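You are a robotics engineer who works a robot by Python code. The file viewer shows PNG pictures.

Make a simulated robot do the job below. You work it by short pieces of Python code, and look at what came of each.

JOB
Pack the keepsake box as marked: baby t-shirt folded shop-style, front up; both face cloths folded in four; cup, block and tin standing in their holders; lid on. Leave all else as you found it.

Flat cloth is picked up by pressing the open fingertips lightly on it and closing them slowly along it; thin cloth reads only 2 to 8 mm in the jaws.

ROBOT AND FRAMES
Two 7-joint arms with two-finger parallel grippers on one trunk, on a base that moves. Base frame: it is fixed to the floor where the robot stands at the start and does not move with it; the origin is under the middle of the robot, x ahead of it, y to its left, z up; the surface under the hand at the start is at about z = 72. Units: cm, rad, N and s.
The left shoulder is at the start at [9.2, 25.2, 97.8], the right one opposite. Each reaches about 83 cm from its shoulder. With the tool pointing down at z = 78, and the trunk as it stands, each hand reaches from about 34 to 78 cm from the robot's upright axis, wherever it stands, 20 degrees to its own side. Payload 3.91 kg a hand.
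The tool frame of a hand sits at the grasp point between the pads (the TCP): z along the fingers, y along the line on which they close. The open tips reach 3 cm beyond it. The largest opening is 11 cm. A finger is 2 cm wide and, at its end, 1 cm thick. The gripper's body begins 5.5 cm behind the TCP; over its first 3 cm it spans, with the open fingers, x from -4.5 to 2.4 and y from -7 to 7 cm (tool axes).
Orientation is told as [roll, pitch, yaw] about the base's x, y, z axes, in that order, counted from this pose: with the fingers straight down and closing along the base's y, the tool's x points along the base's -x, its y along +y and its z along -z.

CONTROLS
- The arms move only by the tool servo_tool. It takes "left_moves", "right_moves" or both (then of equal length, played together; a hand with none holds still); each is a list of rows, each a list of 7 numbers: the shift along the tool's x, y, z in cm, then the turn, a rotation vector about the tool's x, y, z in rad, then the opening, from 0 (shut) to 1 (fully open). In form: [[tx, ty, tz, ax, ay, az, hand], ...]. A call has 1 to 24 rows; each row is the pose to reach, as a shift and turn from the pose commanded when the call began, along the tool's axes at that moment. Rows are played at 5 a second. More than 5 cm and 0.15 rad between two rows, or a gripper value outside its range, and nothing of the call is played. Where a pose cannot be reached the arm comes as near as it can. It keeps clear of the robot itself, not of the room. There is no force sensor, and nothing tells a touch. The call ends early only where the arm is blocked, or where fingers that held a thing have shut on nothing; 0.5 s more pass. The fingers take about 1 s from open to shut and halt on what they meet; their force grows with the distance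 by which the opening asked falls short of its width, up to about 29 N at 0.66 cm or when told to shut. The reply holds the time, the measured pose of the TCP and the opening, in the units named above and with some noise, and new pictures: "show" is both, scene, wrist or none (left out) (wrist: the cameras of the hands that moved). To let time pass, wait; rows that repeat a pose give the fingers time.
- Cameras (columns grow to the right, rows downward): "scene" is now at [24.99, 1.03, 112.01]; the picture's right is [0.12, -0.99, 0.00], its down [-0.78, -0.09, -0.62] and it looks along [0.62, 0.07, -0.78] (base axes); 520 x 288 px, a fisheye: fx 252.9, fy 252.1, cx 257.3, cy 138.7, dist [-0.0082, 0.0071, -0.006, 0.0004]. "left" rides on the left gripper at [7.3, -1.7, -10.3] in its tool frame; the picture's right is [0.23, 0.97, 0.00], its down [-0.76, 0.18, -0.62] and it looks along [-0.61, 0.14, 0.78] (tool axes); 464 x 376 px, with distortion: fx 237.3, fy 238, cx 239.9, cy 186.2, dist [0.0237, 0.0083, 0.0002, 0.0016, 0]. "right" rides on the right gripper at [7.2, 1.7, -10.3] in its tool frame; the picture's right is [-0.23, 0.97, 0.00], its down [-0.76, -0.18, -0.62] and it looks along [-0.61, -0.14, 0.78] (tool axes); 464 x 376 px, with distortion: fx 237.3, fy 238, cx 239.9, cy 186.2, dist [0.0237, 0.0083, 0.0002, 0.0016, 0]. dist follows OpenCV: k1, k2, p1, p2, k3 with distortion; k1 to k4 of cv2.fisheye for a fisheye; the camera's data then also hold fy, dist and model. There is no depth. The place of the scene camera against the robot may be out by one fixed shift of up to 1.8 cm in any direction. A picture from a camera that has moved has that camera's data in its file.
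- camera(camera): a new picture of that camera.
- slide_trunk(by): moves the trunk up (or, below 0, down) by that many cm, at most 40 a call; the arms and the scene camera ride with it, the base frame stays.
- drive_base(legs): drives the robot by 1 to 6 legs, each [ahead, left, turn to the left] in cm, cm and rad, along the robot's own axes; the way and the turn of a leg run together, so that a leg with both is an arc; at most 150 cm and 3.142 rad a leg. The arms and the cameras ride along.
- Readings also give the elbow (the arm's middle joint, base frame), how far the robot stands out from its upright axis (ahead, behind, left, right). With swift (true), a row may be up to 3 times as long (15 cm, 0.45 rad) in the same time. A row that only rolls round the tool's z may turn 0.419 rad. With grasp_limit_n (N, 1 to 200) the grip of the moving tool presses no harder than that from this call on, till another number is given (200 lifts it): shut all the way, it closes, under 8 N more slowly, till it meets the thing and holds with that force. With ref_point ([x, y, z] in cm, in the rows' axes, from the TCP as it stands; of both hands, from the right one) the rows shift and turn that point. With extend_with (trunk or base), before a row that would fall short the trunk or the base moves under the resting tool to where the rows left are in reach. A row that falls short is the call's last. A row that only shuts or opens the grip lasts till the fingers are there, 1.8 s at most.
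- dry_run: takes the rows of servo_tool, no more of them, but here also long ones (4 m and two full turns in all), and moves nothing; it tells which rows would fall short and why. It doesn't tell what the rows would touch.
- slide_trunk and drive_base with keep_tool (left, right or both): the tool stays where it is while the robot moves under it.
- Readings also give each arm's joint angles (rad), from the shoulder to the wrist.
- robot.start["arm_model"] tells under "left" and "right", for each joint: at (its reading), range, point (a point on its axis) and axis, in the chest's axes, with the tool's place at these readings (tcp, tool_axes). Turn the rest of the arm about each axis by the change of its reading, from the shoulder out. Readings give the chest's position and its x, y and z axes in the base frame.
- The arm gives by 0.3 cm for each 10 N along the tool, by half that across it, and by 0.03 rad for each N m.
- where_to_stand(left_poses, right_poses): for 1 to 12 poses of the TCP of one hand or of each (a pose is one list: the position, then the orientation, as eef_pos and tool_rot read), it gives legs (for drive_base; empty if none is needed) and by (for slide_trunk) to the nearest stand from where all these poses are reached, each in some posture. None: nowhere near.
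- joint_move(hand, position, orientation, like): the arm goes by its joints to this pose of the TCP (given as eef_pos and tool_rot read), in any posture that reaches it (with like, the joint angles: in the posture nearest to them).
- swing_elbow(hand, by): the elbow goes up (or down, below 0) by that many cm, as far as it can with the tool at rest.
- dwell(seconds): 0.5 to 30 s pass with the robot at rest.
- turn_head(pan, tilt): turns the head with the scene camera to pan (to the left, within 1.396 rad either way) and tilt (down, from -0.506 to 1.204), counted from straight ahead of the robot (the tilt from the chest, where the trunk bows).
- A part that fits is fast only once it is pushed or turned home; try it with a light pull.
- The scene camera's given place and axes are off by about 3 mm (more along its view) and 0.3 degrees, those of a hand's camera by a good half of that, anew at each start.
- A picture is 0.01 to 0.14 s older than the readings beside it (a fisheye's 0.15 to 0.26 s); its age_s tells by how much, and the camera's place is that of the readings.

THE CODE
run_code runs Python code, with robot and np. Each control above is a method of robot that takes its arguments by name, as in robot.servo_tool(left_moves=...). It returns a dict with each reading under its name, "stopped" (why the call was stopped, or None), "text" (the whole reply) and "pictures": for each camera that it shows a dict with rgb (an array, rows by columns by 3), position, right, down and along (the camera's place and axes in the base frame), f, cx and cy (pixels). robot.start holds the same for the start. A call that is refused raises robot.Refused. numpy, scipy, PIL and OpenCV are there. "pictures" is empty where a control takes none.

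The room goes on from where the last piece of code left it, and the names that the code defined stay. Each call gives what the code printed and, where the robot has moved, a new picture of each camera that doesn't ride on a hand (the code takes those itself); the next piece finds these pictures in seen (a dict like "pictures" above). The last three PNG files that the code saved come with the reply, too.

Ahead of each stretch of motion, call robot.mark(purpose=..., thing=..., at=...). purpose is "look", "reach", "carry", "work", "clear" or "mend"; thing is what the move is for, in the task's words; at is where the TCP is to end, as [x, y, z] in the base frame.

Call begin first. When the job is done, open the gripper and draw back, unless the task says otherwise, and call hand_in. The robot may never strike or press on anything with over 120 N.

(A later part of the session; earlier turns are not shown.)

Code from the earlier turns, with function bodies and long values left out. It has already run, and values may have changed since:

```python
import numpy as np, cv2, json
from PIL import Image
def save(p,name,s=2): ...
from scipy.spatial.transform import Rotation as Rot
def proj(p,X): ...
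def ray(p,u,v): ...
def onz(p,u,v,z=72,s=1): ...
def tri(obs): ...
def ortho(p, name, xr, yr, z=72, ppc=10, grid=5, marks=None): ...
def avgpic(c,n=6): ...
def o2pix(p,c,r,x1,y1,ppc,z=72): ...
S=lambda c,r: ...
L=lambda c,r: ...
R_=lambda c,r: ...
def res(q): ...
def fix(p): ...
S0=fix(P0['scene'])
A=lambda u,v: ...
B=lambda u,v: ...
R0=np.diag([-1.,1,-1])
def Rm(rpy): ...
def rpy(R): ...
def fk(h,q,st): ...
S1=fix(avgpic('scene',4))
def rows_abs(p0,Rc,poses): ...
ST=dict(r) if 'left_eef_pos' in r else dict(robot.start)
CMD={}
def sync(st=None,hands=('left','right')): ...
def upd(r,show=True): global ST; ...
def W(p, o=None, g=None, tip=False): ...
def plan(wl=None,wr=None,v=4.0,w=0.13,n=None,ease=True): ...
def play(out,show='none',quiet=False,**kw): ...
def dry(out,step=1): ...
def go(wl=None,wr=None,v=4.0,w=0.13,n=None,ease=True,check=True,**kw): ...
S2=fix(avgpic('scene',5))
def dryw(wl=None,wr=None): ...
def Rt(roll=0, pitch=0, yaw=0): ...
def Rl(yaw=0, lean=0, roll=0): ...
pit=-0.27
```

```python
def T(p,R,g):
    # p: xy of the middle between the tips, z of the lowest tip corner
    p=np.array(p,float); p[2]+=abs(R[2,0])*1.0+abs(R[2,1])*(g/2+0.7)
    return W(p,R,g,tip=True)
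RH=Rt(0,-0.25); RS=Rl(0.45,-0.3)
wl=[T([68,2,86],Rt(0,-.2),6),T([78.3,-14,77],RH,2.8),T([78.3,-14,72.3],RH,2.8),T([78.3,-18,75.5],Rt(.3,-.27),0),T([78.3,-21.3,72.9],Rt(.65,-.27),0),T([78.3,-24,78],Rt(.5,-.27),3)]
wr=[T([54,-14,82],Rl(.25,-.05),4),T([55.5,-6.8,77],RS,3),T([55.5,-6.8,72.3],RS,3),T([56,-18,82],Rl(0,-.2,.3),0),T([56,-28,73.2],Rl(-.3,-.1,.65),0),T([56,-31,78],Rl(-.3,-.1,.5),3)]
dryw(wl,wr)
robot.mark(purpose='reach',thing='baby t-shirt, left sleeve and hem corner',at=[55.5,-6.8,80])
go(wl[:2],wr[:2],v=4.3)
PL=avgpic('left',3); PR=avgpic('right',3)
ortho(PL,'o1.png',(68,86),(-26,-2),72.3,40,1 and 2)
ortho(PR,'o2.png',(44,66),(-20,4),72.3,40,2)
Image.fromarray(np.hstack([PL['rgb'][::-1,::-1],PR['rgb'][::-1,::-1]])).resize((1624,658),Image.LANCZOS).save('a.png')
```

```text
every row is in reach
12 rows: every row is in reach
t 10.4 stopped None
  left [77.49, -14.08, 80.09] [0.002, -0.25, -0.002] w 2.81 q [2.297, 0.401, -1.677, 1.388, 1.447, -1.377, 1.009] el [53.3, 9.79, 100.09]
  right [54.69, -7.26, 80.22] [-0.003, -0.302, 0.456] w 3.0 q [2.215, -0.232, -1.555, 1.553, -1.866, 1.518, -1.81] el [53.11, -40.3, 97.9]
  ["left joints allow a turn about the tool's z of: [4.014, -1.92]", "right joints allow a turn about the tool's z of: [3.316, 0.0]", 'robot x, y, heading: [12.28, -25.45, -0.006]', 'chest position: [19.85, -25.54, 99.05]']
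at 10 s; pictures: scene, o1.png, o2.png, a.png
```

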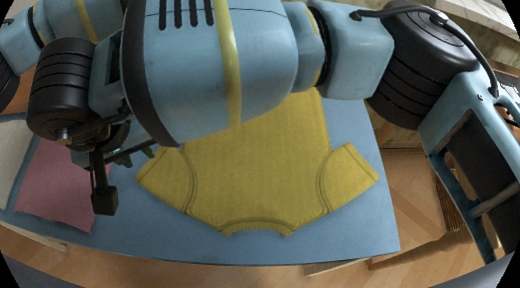

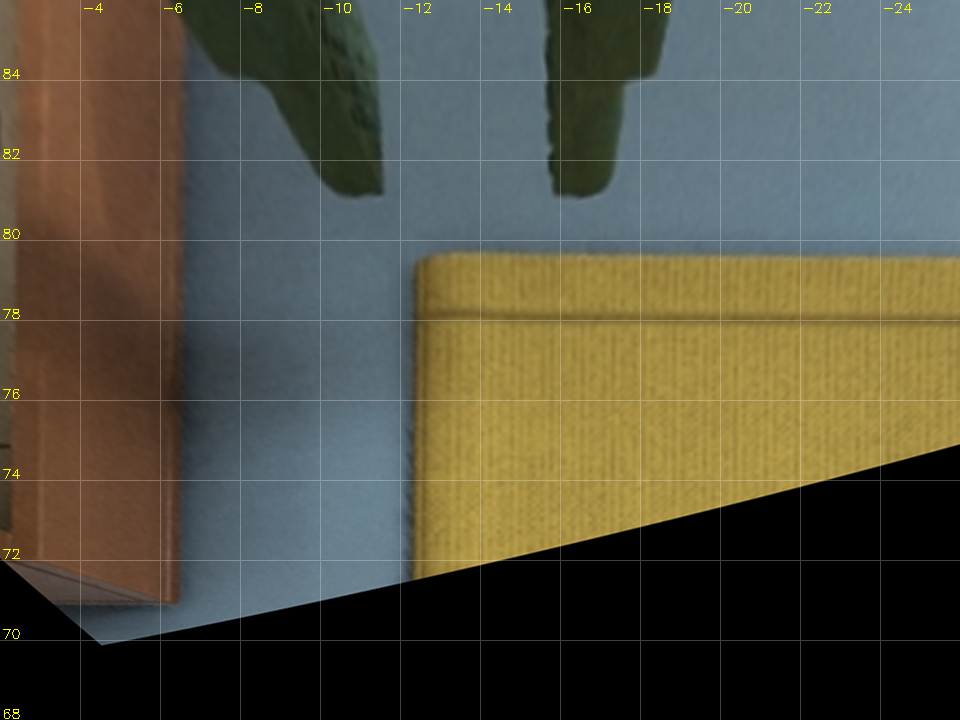

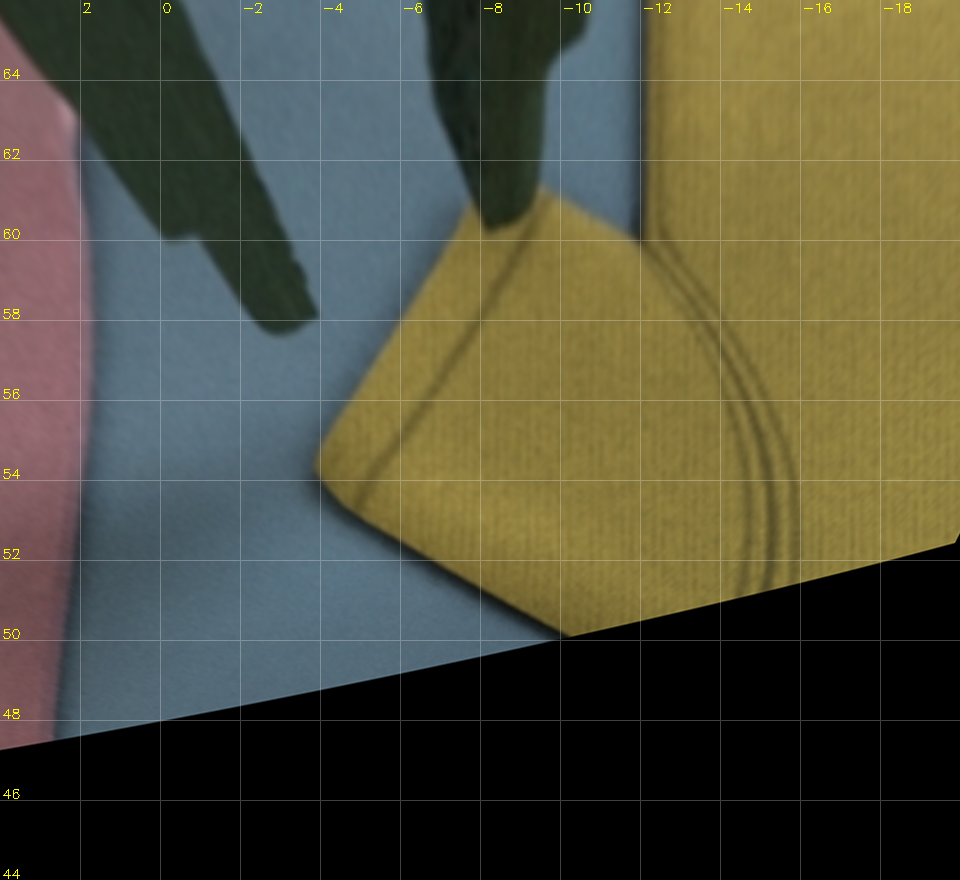

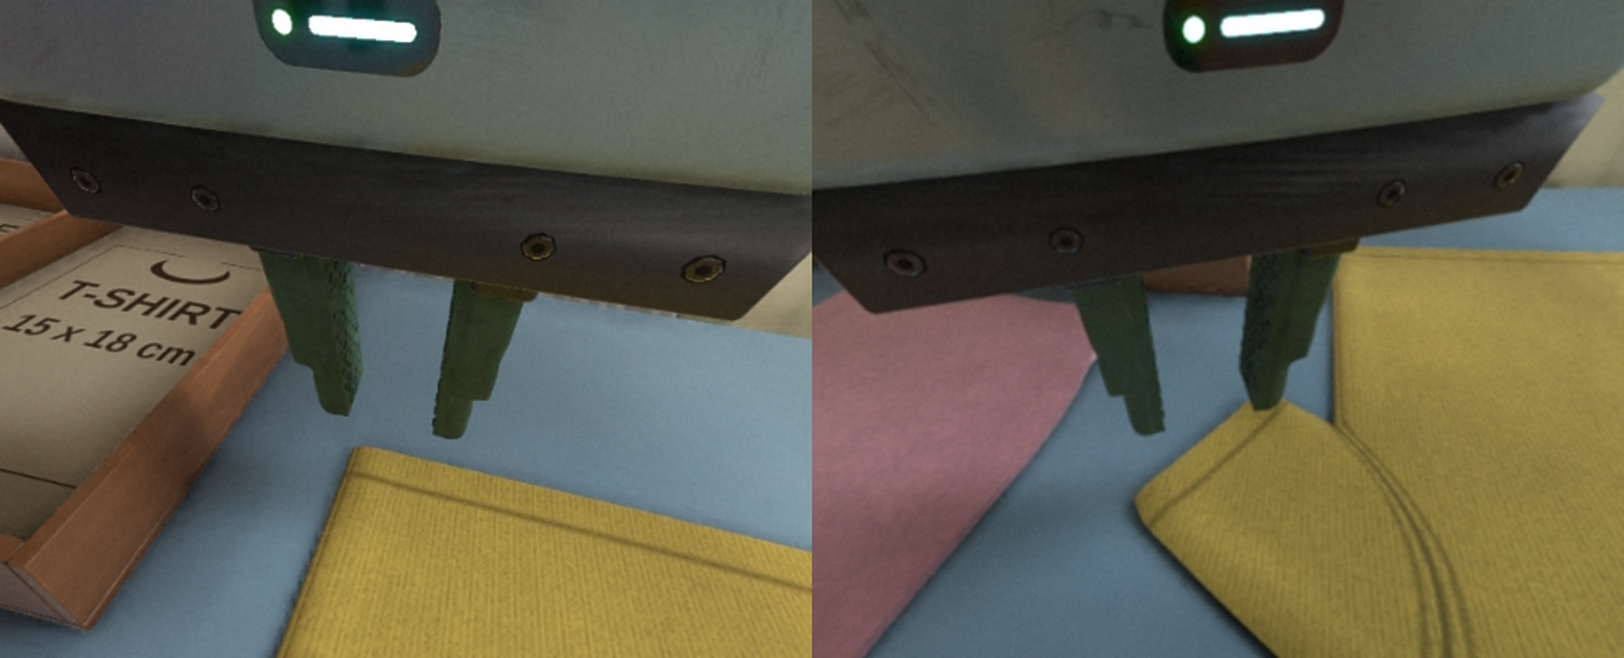

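```python
def dev(h):
    p=np.array(ST[h+'_eef_pos']); d=p-CMD[h][0]; return d.round(2)
def low(h):
    p=np.array(ST[h+'_eef_pos']); R=Rm(ST[h+'_tool_rot']); t=p+3*R[:,2]; t[2]-=abs(R[2,0])+abs(R[2,1])*(ST[h+'_gripper_width']/2+.7); return t.round(2)
def rep():
    for h in ['left','right']: print(h,'dev',dev(h),'low tip',low(h),'w',ST[h+'_gripper_width'])
def wrists(name='a.png',n=2):
    global PL,PR
    PL=avgpic('left',n); PR=avgpic('right',n)
    Image.fromarray(np.hstack([PL['rgb'][::-1,::-1],PR['rgb'][::-1,::-1]])).resize((1624,658),Image.LANCZOS).save(name)
rep()
go([T([78.3,-14.05,73.2],RH,2.8),T([78.3,-14.05,72.0],RH,2.8)],[T([55.5,-6.8,73.2],RS,3),T([55.5,-6.8,72.0],RS,3)],v=[2.5,0.8],quiet=True)
rep(); wrists()
```

```text
left dev [-0.07 -0.08 -0.06] low tip [ 78.23 -14.08  76.93] w 2.81
right dev [-0.01 -0.07  0.06] low tip [55.5  -6.88 77.05] w 3.0
5 rows: every row is in reach
left dev [-0.09 -0.12 -0.01] low tip [ 78.21 -14.17  71.98] w 2.81
right dev [-0.01 -0.04  0.18] low tip [55.5  -6.85 72.17] w 3.0
at 12 s; pictures: scene, a.png
```

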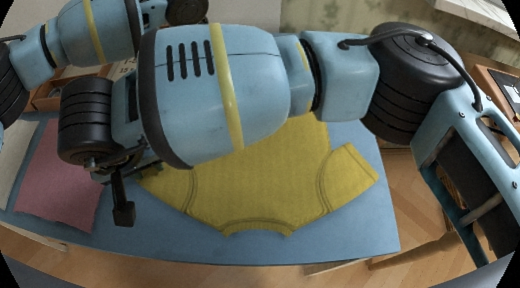

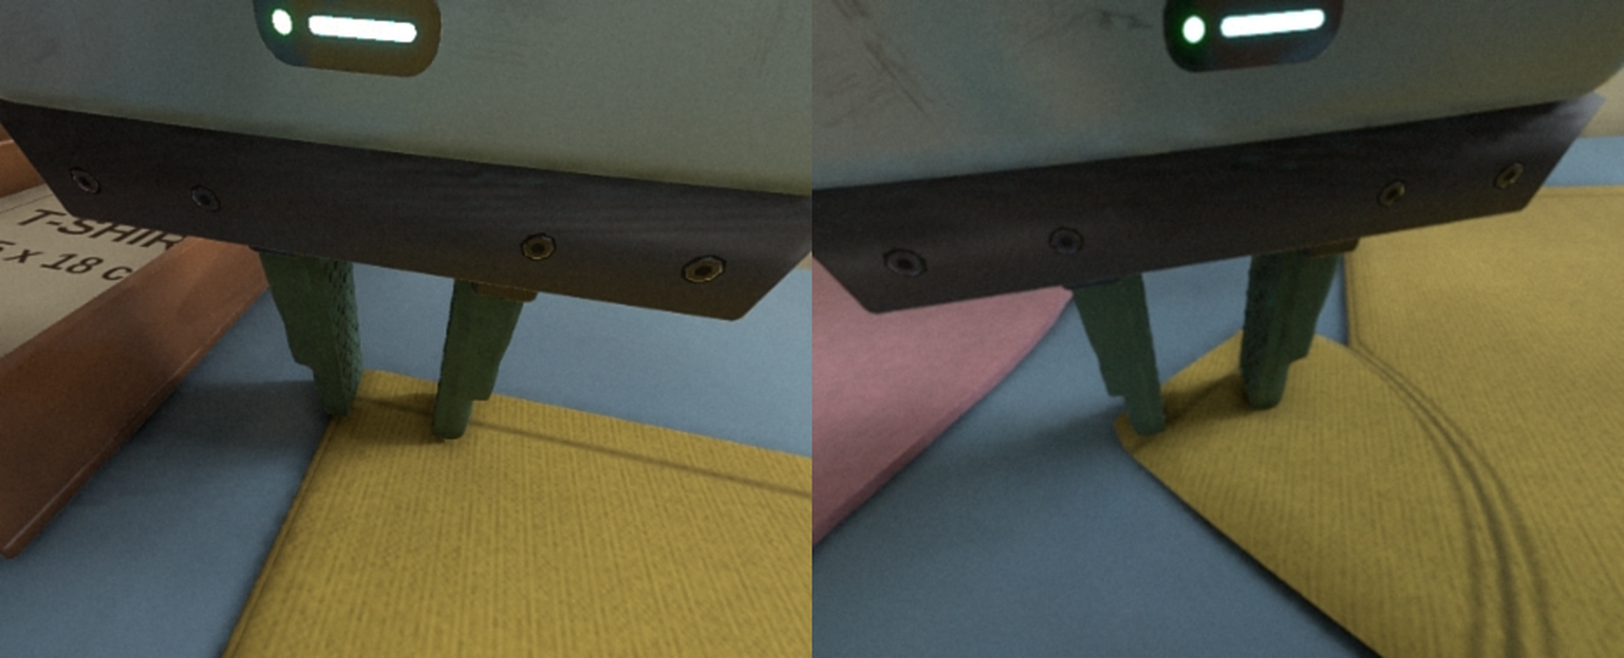

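```python
go([T([78.3,-14.05,71.75],RH,2.8)],[T([55.5,-6.8,71.95],RS,3)],n=1,quiet=True,check=False)
rep()
```

```text
left dev [-0.12 -0.12  0.14] low tip [ 78.18 -14.17  71.88] w 2.81
right dev [-0.01 -0.03  0.22] low tip [55.5  -6.84 72.16] w 3.0
at 12 s; pictures: scene
```

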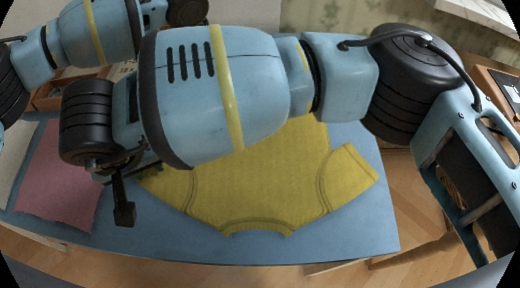

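```python
def pinch(spec,n=6,hold=1,**kw):
    # spec: hand -> share of the closing by which the TCP shifts along tool y (+1: the +y finger stays)
    out={}
    for h,s in spec.items():
        p,R,g=CMD[h]; g0=g*11; rows=[]
        for i in range(1,n+1):
            gi=g0*(1-i/n); sh=s*(g0-max(gi,0.4))/2
            d=R[:,1].copy(); d[2]=0
            rows.append((p+d*sh,R,gi/11))
        rows+= [rows[-1]]*hold; out[h]=rows
    return play(out,quiet=True,**kw)
robot.mark(purpose='work',thing='baby t-shirt, pinch left side',at=[56,-8,75])
pinch({'left':-0.9,'right':-0.9}); rep(); wrists()
```

```text
left dev [-0.09 -0.03  0.14] low tip [ 78.22 -15.16  71.89] w 0.35
right dev [-0.04  0.02  0.24] low tip [55.97 -7.82 72.19] w 0.2
at 14 s; pictures: scene, a.png
```

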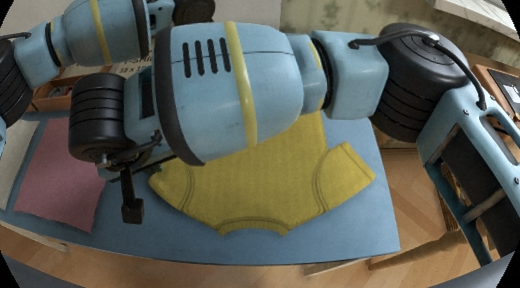

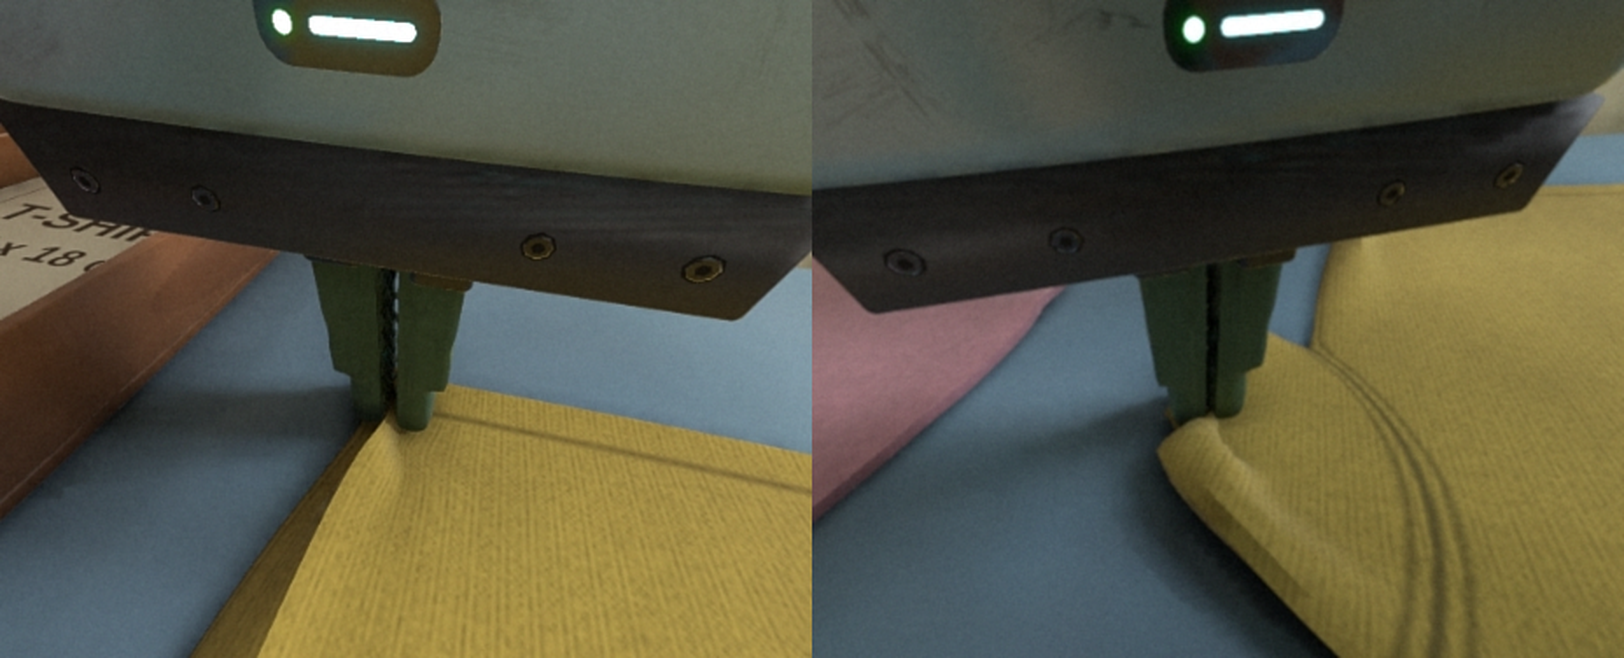

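```python
YM=-18.0
wl=[T([78.3,YM+1.8,73.7],Rt(.08,-.26),0),T([78.3,YM+.3,75.1],Rt(.2,-.27),0),T([78.3,YM-1.2,75.1],Rt(.35,-.28),0),T([78.3,YM-2.5,74.2],Rt(.5,-.28),0),T([78.3,YM-3.3,73.0],Rt(.62,-.28),0)]
wr=[T([56,YM+6,76.8],Rl(.35,-.27,.08),0),T([56,YM+1.5,80.8],Rl(.15,-.22,.2),0),T([56,YM-3,80.3],Rl(-.05,-.2,.35),0),T([56,YM-7,77.2],Rl(-.2,-.15,.5),0),T([56,YM-10,73.5],Rl(-.3,-.1,.62),0)]
dryw(wl,wr)
robot.mark(purpose='work',thing='baby t-shirt, fold left side in',at=[56,-30,76])
go(wl[:3],wr[:3],v=1.9,w=.09); rep(); wrists()
save(fix(avgpic('scene',2)),'b.png',3)
```

```text
every row is in reach
11 rows: every row is in reach
t 17.4 stopped None
  left [77.4, -20.25, 78.35] [0.365, -0.26, -0.1] w 0.35 q [2.304, 0.061, -1.803, 1.145, 1.335, -1.574, 1.047] el [54.89, -1.39, 100.09]
  right [55.42, -22.09, 83.44] [0.356, -0.173, -0.113] w 0.2 q [2.119, 0.321, -1.377, 2.073, -1.829, 1.456, -1.33] el [53.69, -58.6, 95.29]
  ["left joints allow a turn about the tool's z of: [4.014, -1.92]", "right joints allow a turn about the tool's z of: [4.538, -1.745]", 'robot x, y, heading: [12.28, -25.44, -0.006]', 'chest position: [19.81, -25.55, 99.03]']
left dev [-0.07 -0.06  0.04] low tip [ 78.22 -19.26  75.08] w 0.35
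right dev [ 0.02 -0.11 -0.04] low tip [ 56.02 -21.11  80.22] w 0.2
at 18 s; pictures: scene, a.png, b.png
```

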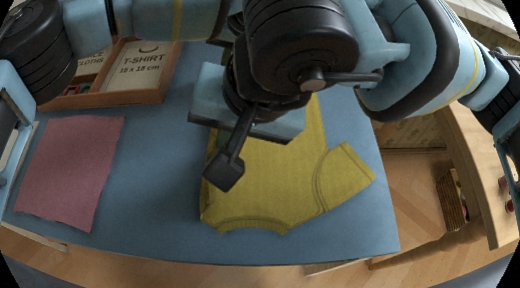

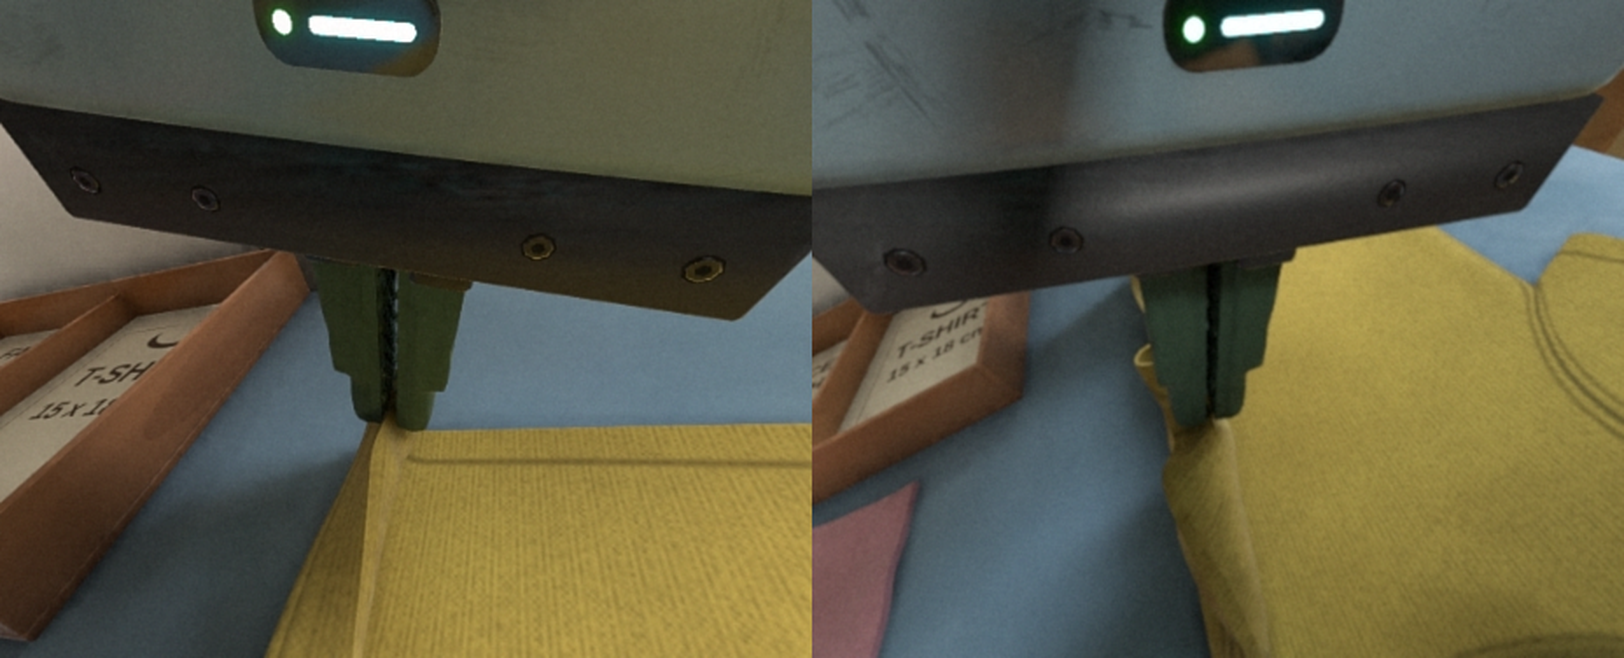

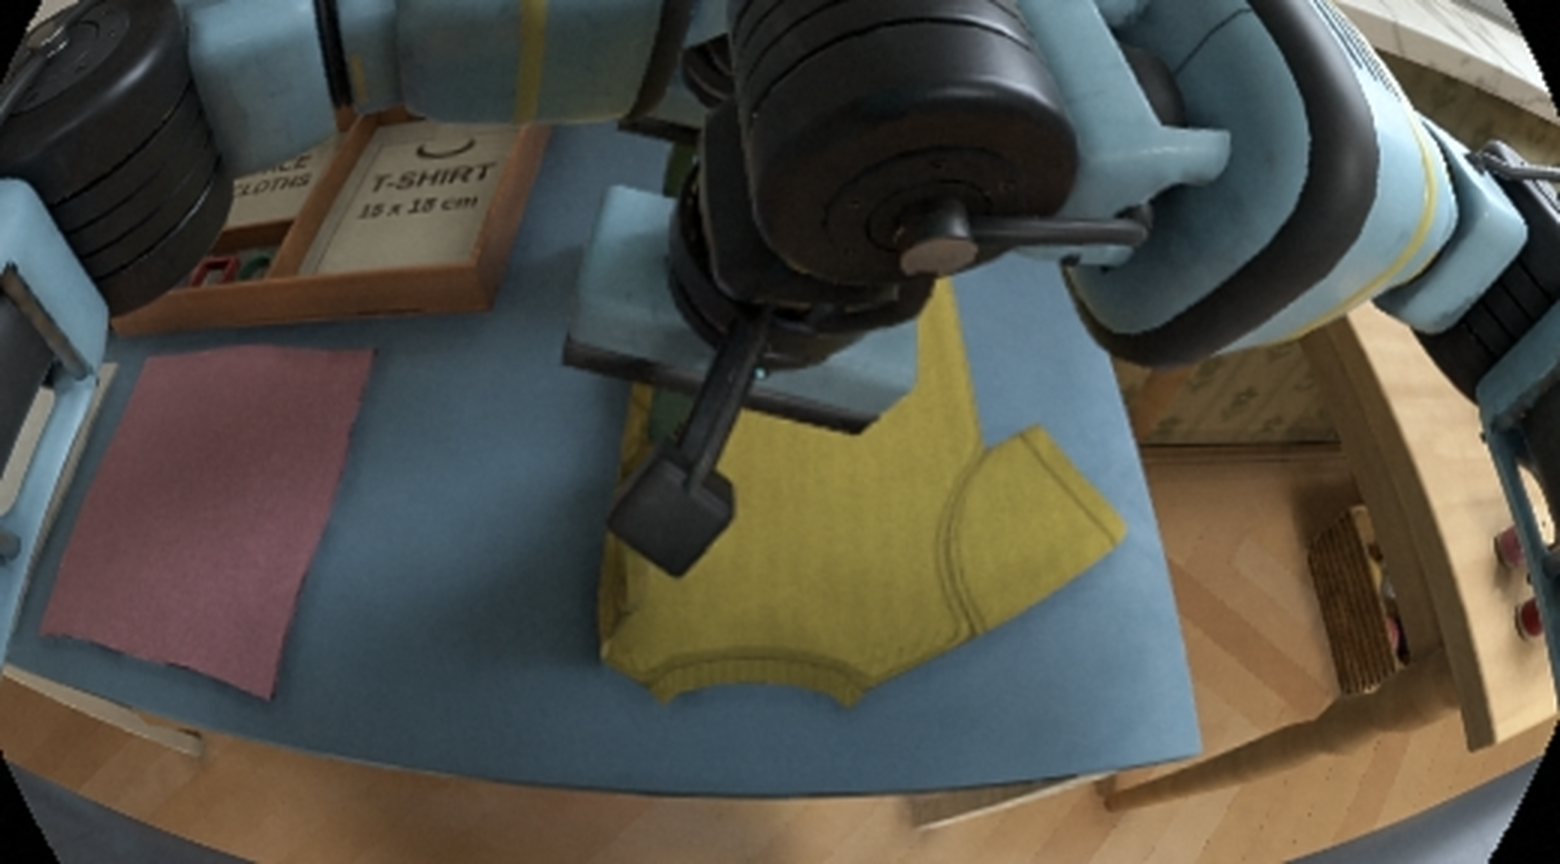

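```python
wl=[T([78.3,-20.2,74.2],Rt(.5,-.28),0),T([78.3,-20.9,73.0],Rt(.62,-.28),0)]
wr=[T([56,-24.6,77.2],Rl(-.2,-.15,.5),0),T([56,-27.3,73.4],Rl(-.3,-.1,.62),0)]
go(wl,wr,v=1.9,w=.09); rep(); wrists()
s=fix(avgpic('scene',2)); save(s,'b.png',3)
```

```text
7 rows: every row is in reach
t 20.0 stopped None
  left [77.39, -22.66, 75.97] [0.641, -0.225, -0.167] w 0.31 q [2.239, -0.187, -1.92, 0.853, 1.262, -1.695, 0.953] el [53.69, -9.5, 97.6]
  right [55.77, -29.09, 76.39] [0.59, 0.091, -0.3] w 0.2 q [1.819, 0.674, -1.323, 2.178, -1.85, 1.141, -1.372] el [47.19, -69.4, 87.81]
  ["left joints allow a turn about the tool's z of: [3.665, -2.094]", "right joints allow a turn about the tool's z of: [4.712, -1.745]", 'robot x, y, heading: [12.28, -25.45, -0.006]', 'chest position: [19.86, -25.57, 99.04]']
left dev [-0.08 -0.08 -0.01] low tip [ 78.22 -20.98  72.9 ] w 0.31
right dev [ 0.06 -0.13  0.03] low tip [ 56.05 -27.43  73.37] w 0.2
at 21 s; pictures: scene, a.png, b.png
```

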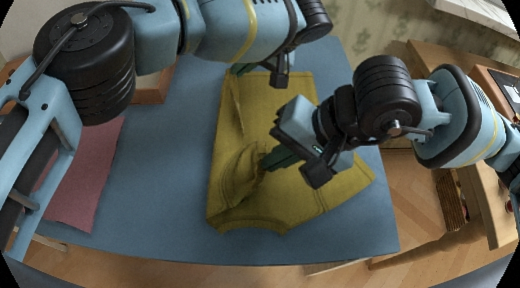

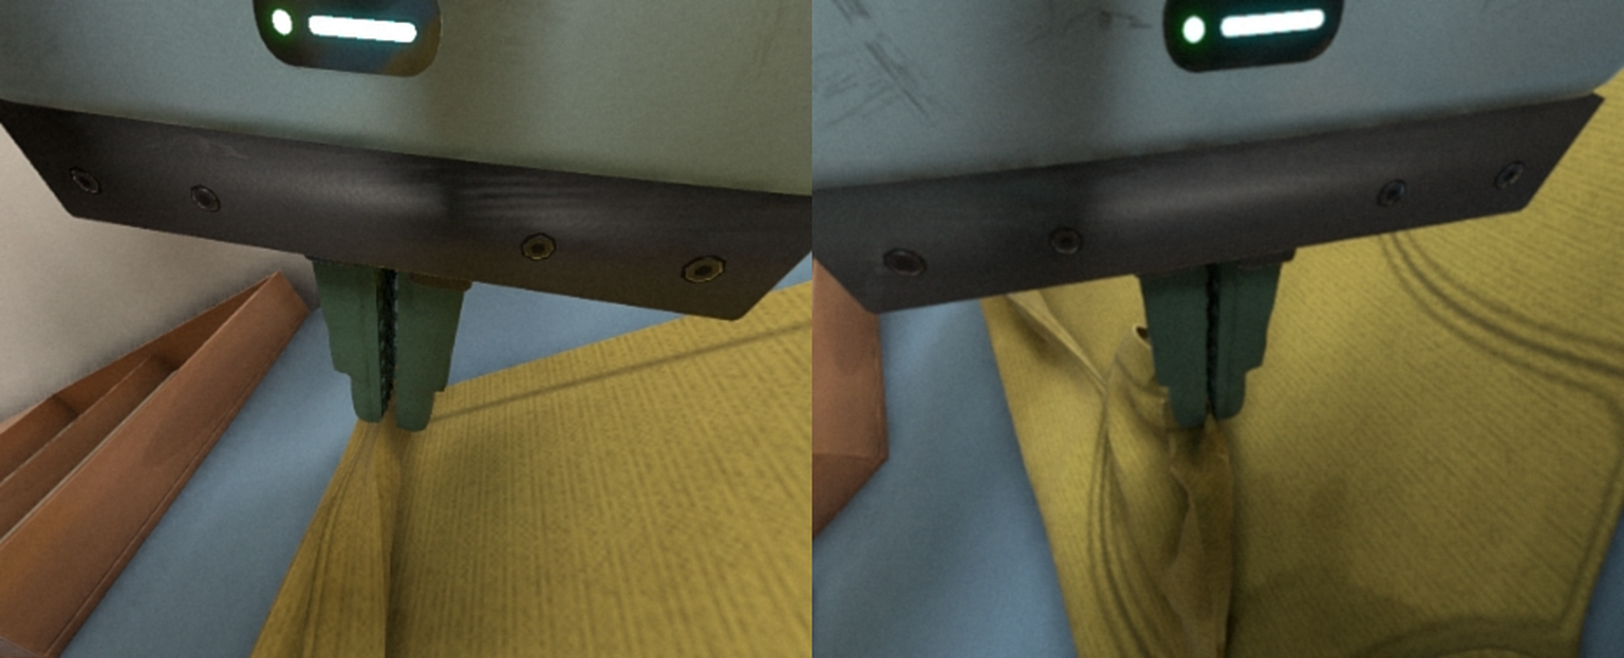

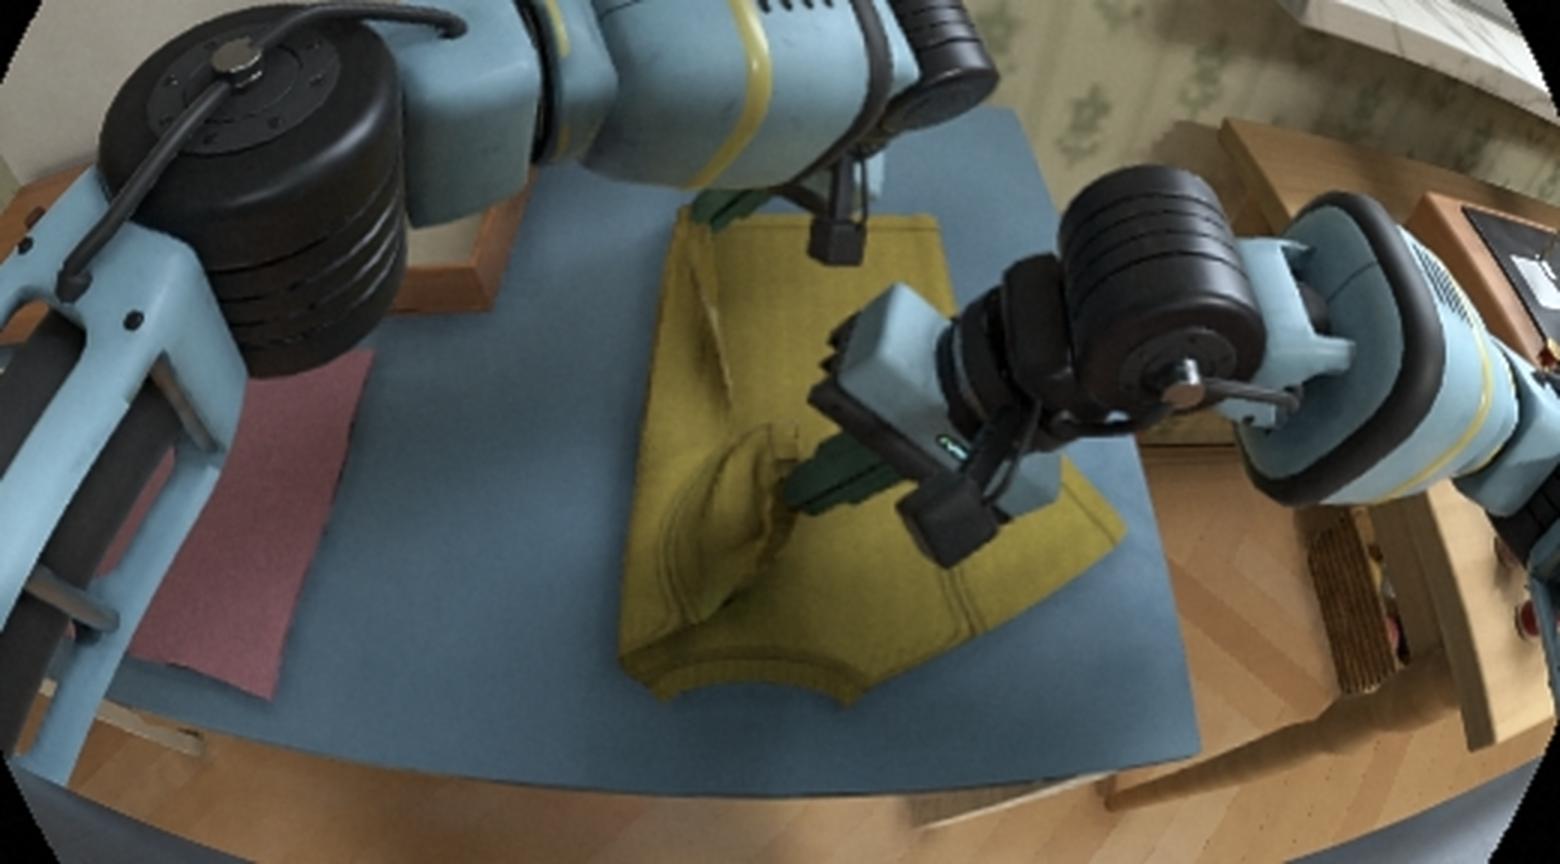

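```python
ortho(s,'o1.png',(40,86),(-52,-5),72.5,22,2)
print('side table corner',tri([(S2,1495,738,3),(S1,1463,175,3)]), 'far corner',tri([(S2,1224,120,3),(S0,1422,210,3)]))
print('spool',tri([(S2,1541,612,3),(S1,1458,92,3)]), tri([(S2,1520,540,3),(S1,1423,50,3)]))
for z in (74,76): print(onz(S2,1495,738,z,3),onz(S2,1224,120,z,3),onz(S2,1510,420,z,3))
```

```text
side table corner (array([ 35.43, -71.91,  74.69]), [0.26, 0.26]) far corner (array([ 94.56, -70.47,  75.31]), [0.1, 0.1])
spool (array([ 42.31, -77.38,  77.62]), [0.22, 0.22]) (array([ 47.89, -78.06,  77.32]), [0.17, 0.17])
[ 35.60441752 -72.52980585  74.        ] [ 96.93405373 -72.22167769  74.        ] [ 60.12250084 -89.7556093   74.        ]
[ 35.67357971 -69.93088025  76.        ] [ 93.57026679 -69.63999968  76.        ] [ 58.81925423 -86.19246297  76.        ]
at 21 s; pictures: o1.png
```

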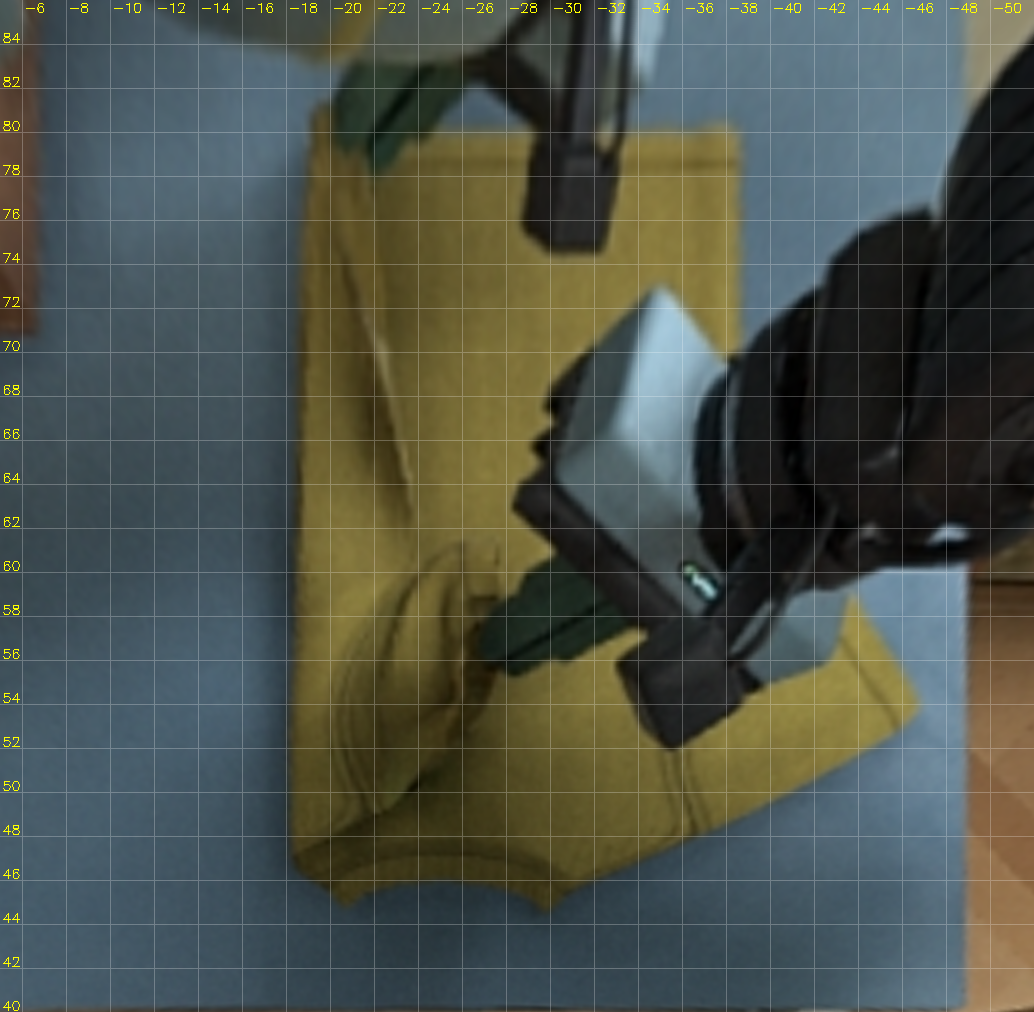

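```python
robot.mark(purpose='clear',thing='baby t-shirt, left flap',at=[56,-32,84])
wl=[T([78.3,-21.2,72.8],Rt(.6,-.28),2.0),T([78.3,-23.8,73.0],Rt(.5,-.29),2.8),T([77.5,-25,79],Rt(.2,-.3),2.8)]
wr=[T([56,-27.7,73.0],Rl(-.3,-.1,.58),2.0),T([56,-30.7,73.2],Rl(-.25,-.08,.42),3),T([56,-32,81],Rl(-.1,0,.1),3)]
go(wl,wr,v=[1,1.3,3],w=.1); rep(); wrists()
s=fix(avgpic('scene',2)); save(s,'b.png',3)
```

```text
8 rows: every row is in reach
t 23.2 stopped None
  left [76.56, -25.68, 82.57] [0.209, -0.291, -0.063] w 2.92 q [2.361, 0.009, -1.724, 1.129, 1.412, -1.539, 1.093] el [54.59, -3.18, 102.01]
  right [55.97, -32.41, 84.28] [0.103, 0.009, -0.101] w 3.08 q [2.159, 0.497, -1.332, 2.039, -1.518, 1.679, -1.503] el [51.91, -64.19, 96.6]
  ["left joints allow a turn about the tool's z of: [4.014, -1.92]", "right joints allow a turn about the tool's z of: [4.538, -1.396]", 'robot x, y, heading: [12.28, -25.45, -0.006]', 'chest position: [19.87, -25.55, 98.88]']
left dev [-0.05 -0.11  0.05] low tip [ 77.44 -25.11  79.04] w 2.92
right dev [-0.03 -0.11  0.07] low tip [ 55.97 -32.1   81.06] w 3.08
at 23 s; pictures: scene, a.png, b.png
```

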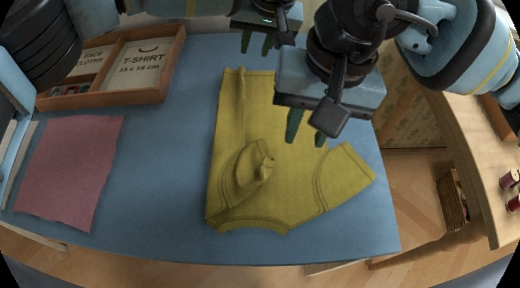

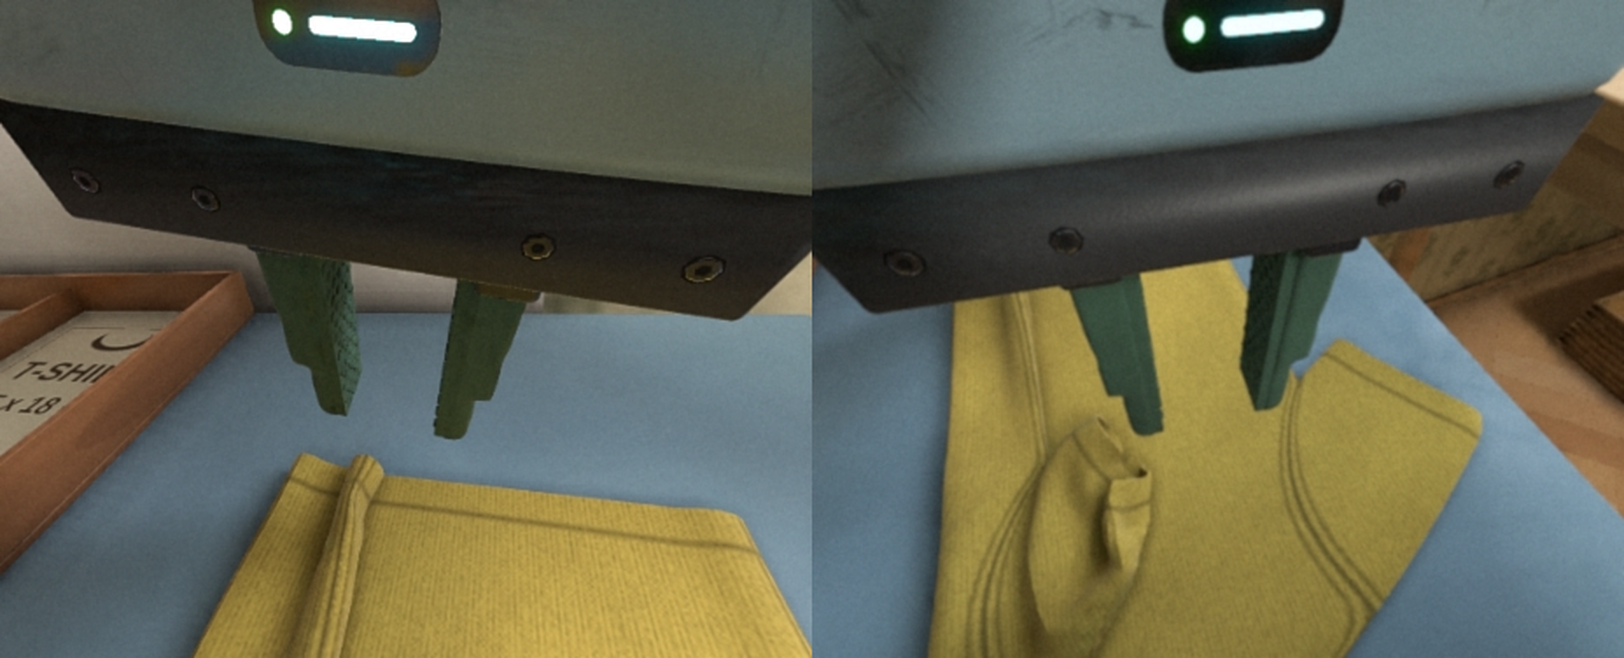

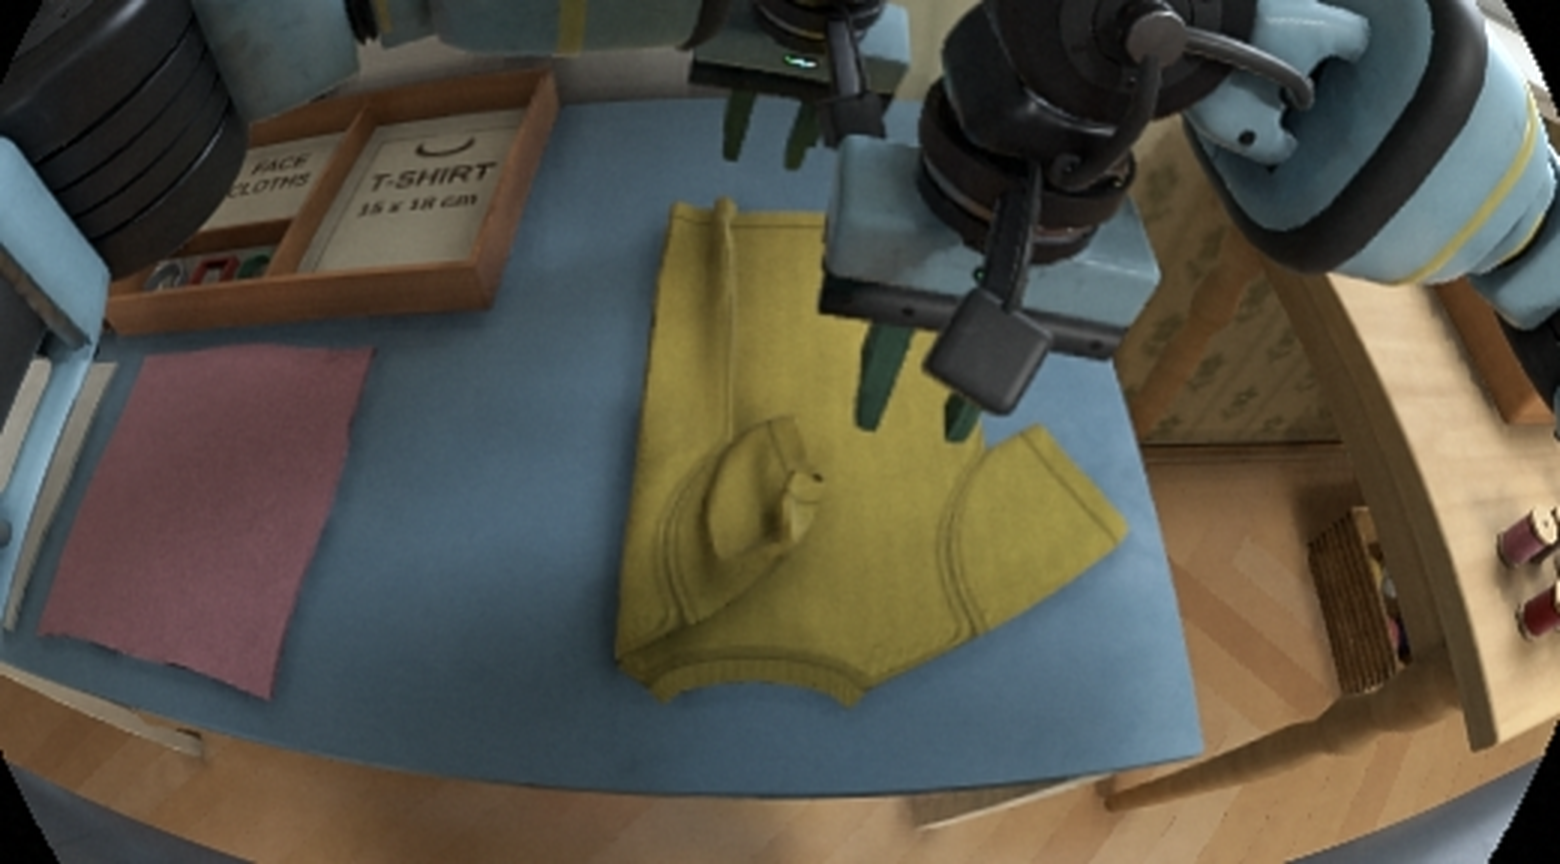

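```python
RH=Rt(0,-0.25); RS=Rl(-0.45,-0.3)
wl=[T([68,-13,81],Rt(0,-.25),2.8),T([57,-17,81],Rl(-.1,-.2),2.8),T([55,-32,80],Rl(-.3,-.25),2.8),T([55.5,-43.7,77],RS,2.8)]
wr=[T([62,-41,82],Rt(0,-.05),2.8),T([73,-42,81],Rt(0,-.15),2.6),T([78,-39,79],Rt(0,-.25),2.6),T([78.3,-37.2,77],RH,2.6)]
fl=[T([55.5,-43.7,72],RS,2.8),T([56,-33,81],Rl(-.1,-.22,-.25),0),T([56,-24,73.2],Rl(.3,-.1,-.62),0),T([56,-20,73.2],Rl(.25,-.1,-.3),0)]
fr=[T([78.3,-37.2,72],RH,2.6),T([78.3,-33.5,75],Rt(-.25,-.27),0),T([78.3,-31,73],Rt(-.62,-.28),0),T([78.3,-28,73],Rt(-.3,-.28),0)]
dryw(wl+fl,wr+fr)
out=plan(wl,wr,v=4.3); dry(out)
```

```text
every row is in reach
15 rows: every row is in reach
at 23 s; pictures: scene
```

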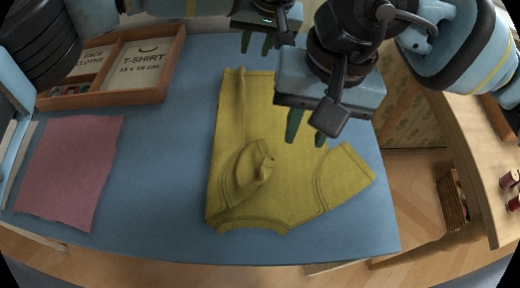

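```python
robot.mark(purpose='reach',thing='baby t-shirt, right sleeve and hem corner',at=[55.5,-43.7,80])
play(out); wrists(n=3)
ortho(PR,'o1.png',(68,86),(-46,-16),72.3,36,2)
ortho(PL,'o2.png',(44,66),(-54,-26),72.5,36,2)
```

```text
t 26.9 stopped None
  left [54.64, -43.4, 80.16] [0.0, -0.295, -0.452] w 2.92 q [2.229, -0.209, -1.574, 1.576, 1.297, -1.497, 1.347] el [53.4, -10.42, 98.49]
  right [77.57, -37.2, 80.15] [-0.004, -0.248, 0.0] w 2.77 q [2.147, 0.387, -1.445, 1.37, -1.857, 1.518, -2.175] el [53.09, -60.69, 96.2]
  ["left joints allow a turn about the tool's z of: [0.873, -1.745]", "right joints allow a turn about the tool's z of: [5.411, -0.873]", 'robot x, y, heading: [12.28, -25.44, -0.006]', 'chest position: [19.81, -25.55, 99.18]']
at 27 s; pictures: scene, a.png, o1.png, o2.png
```

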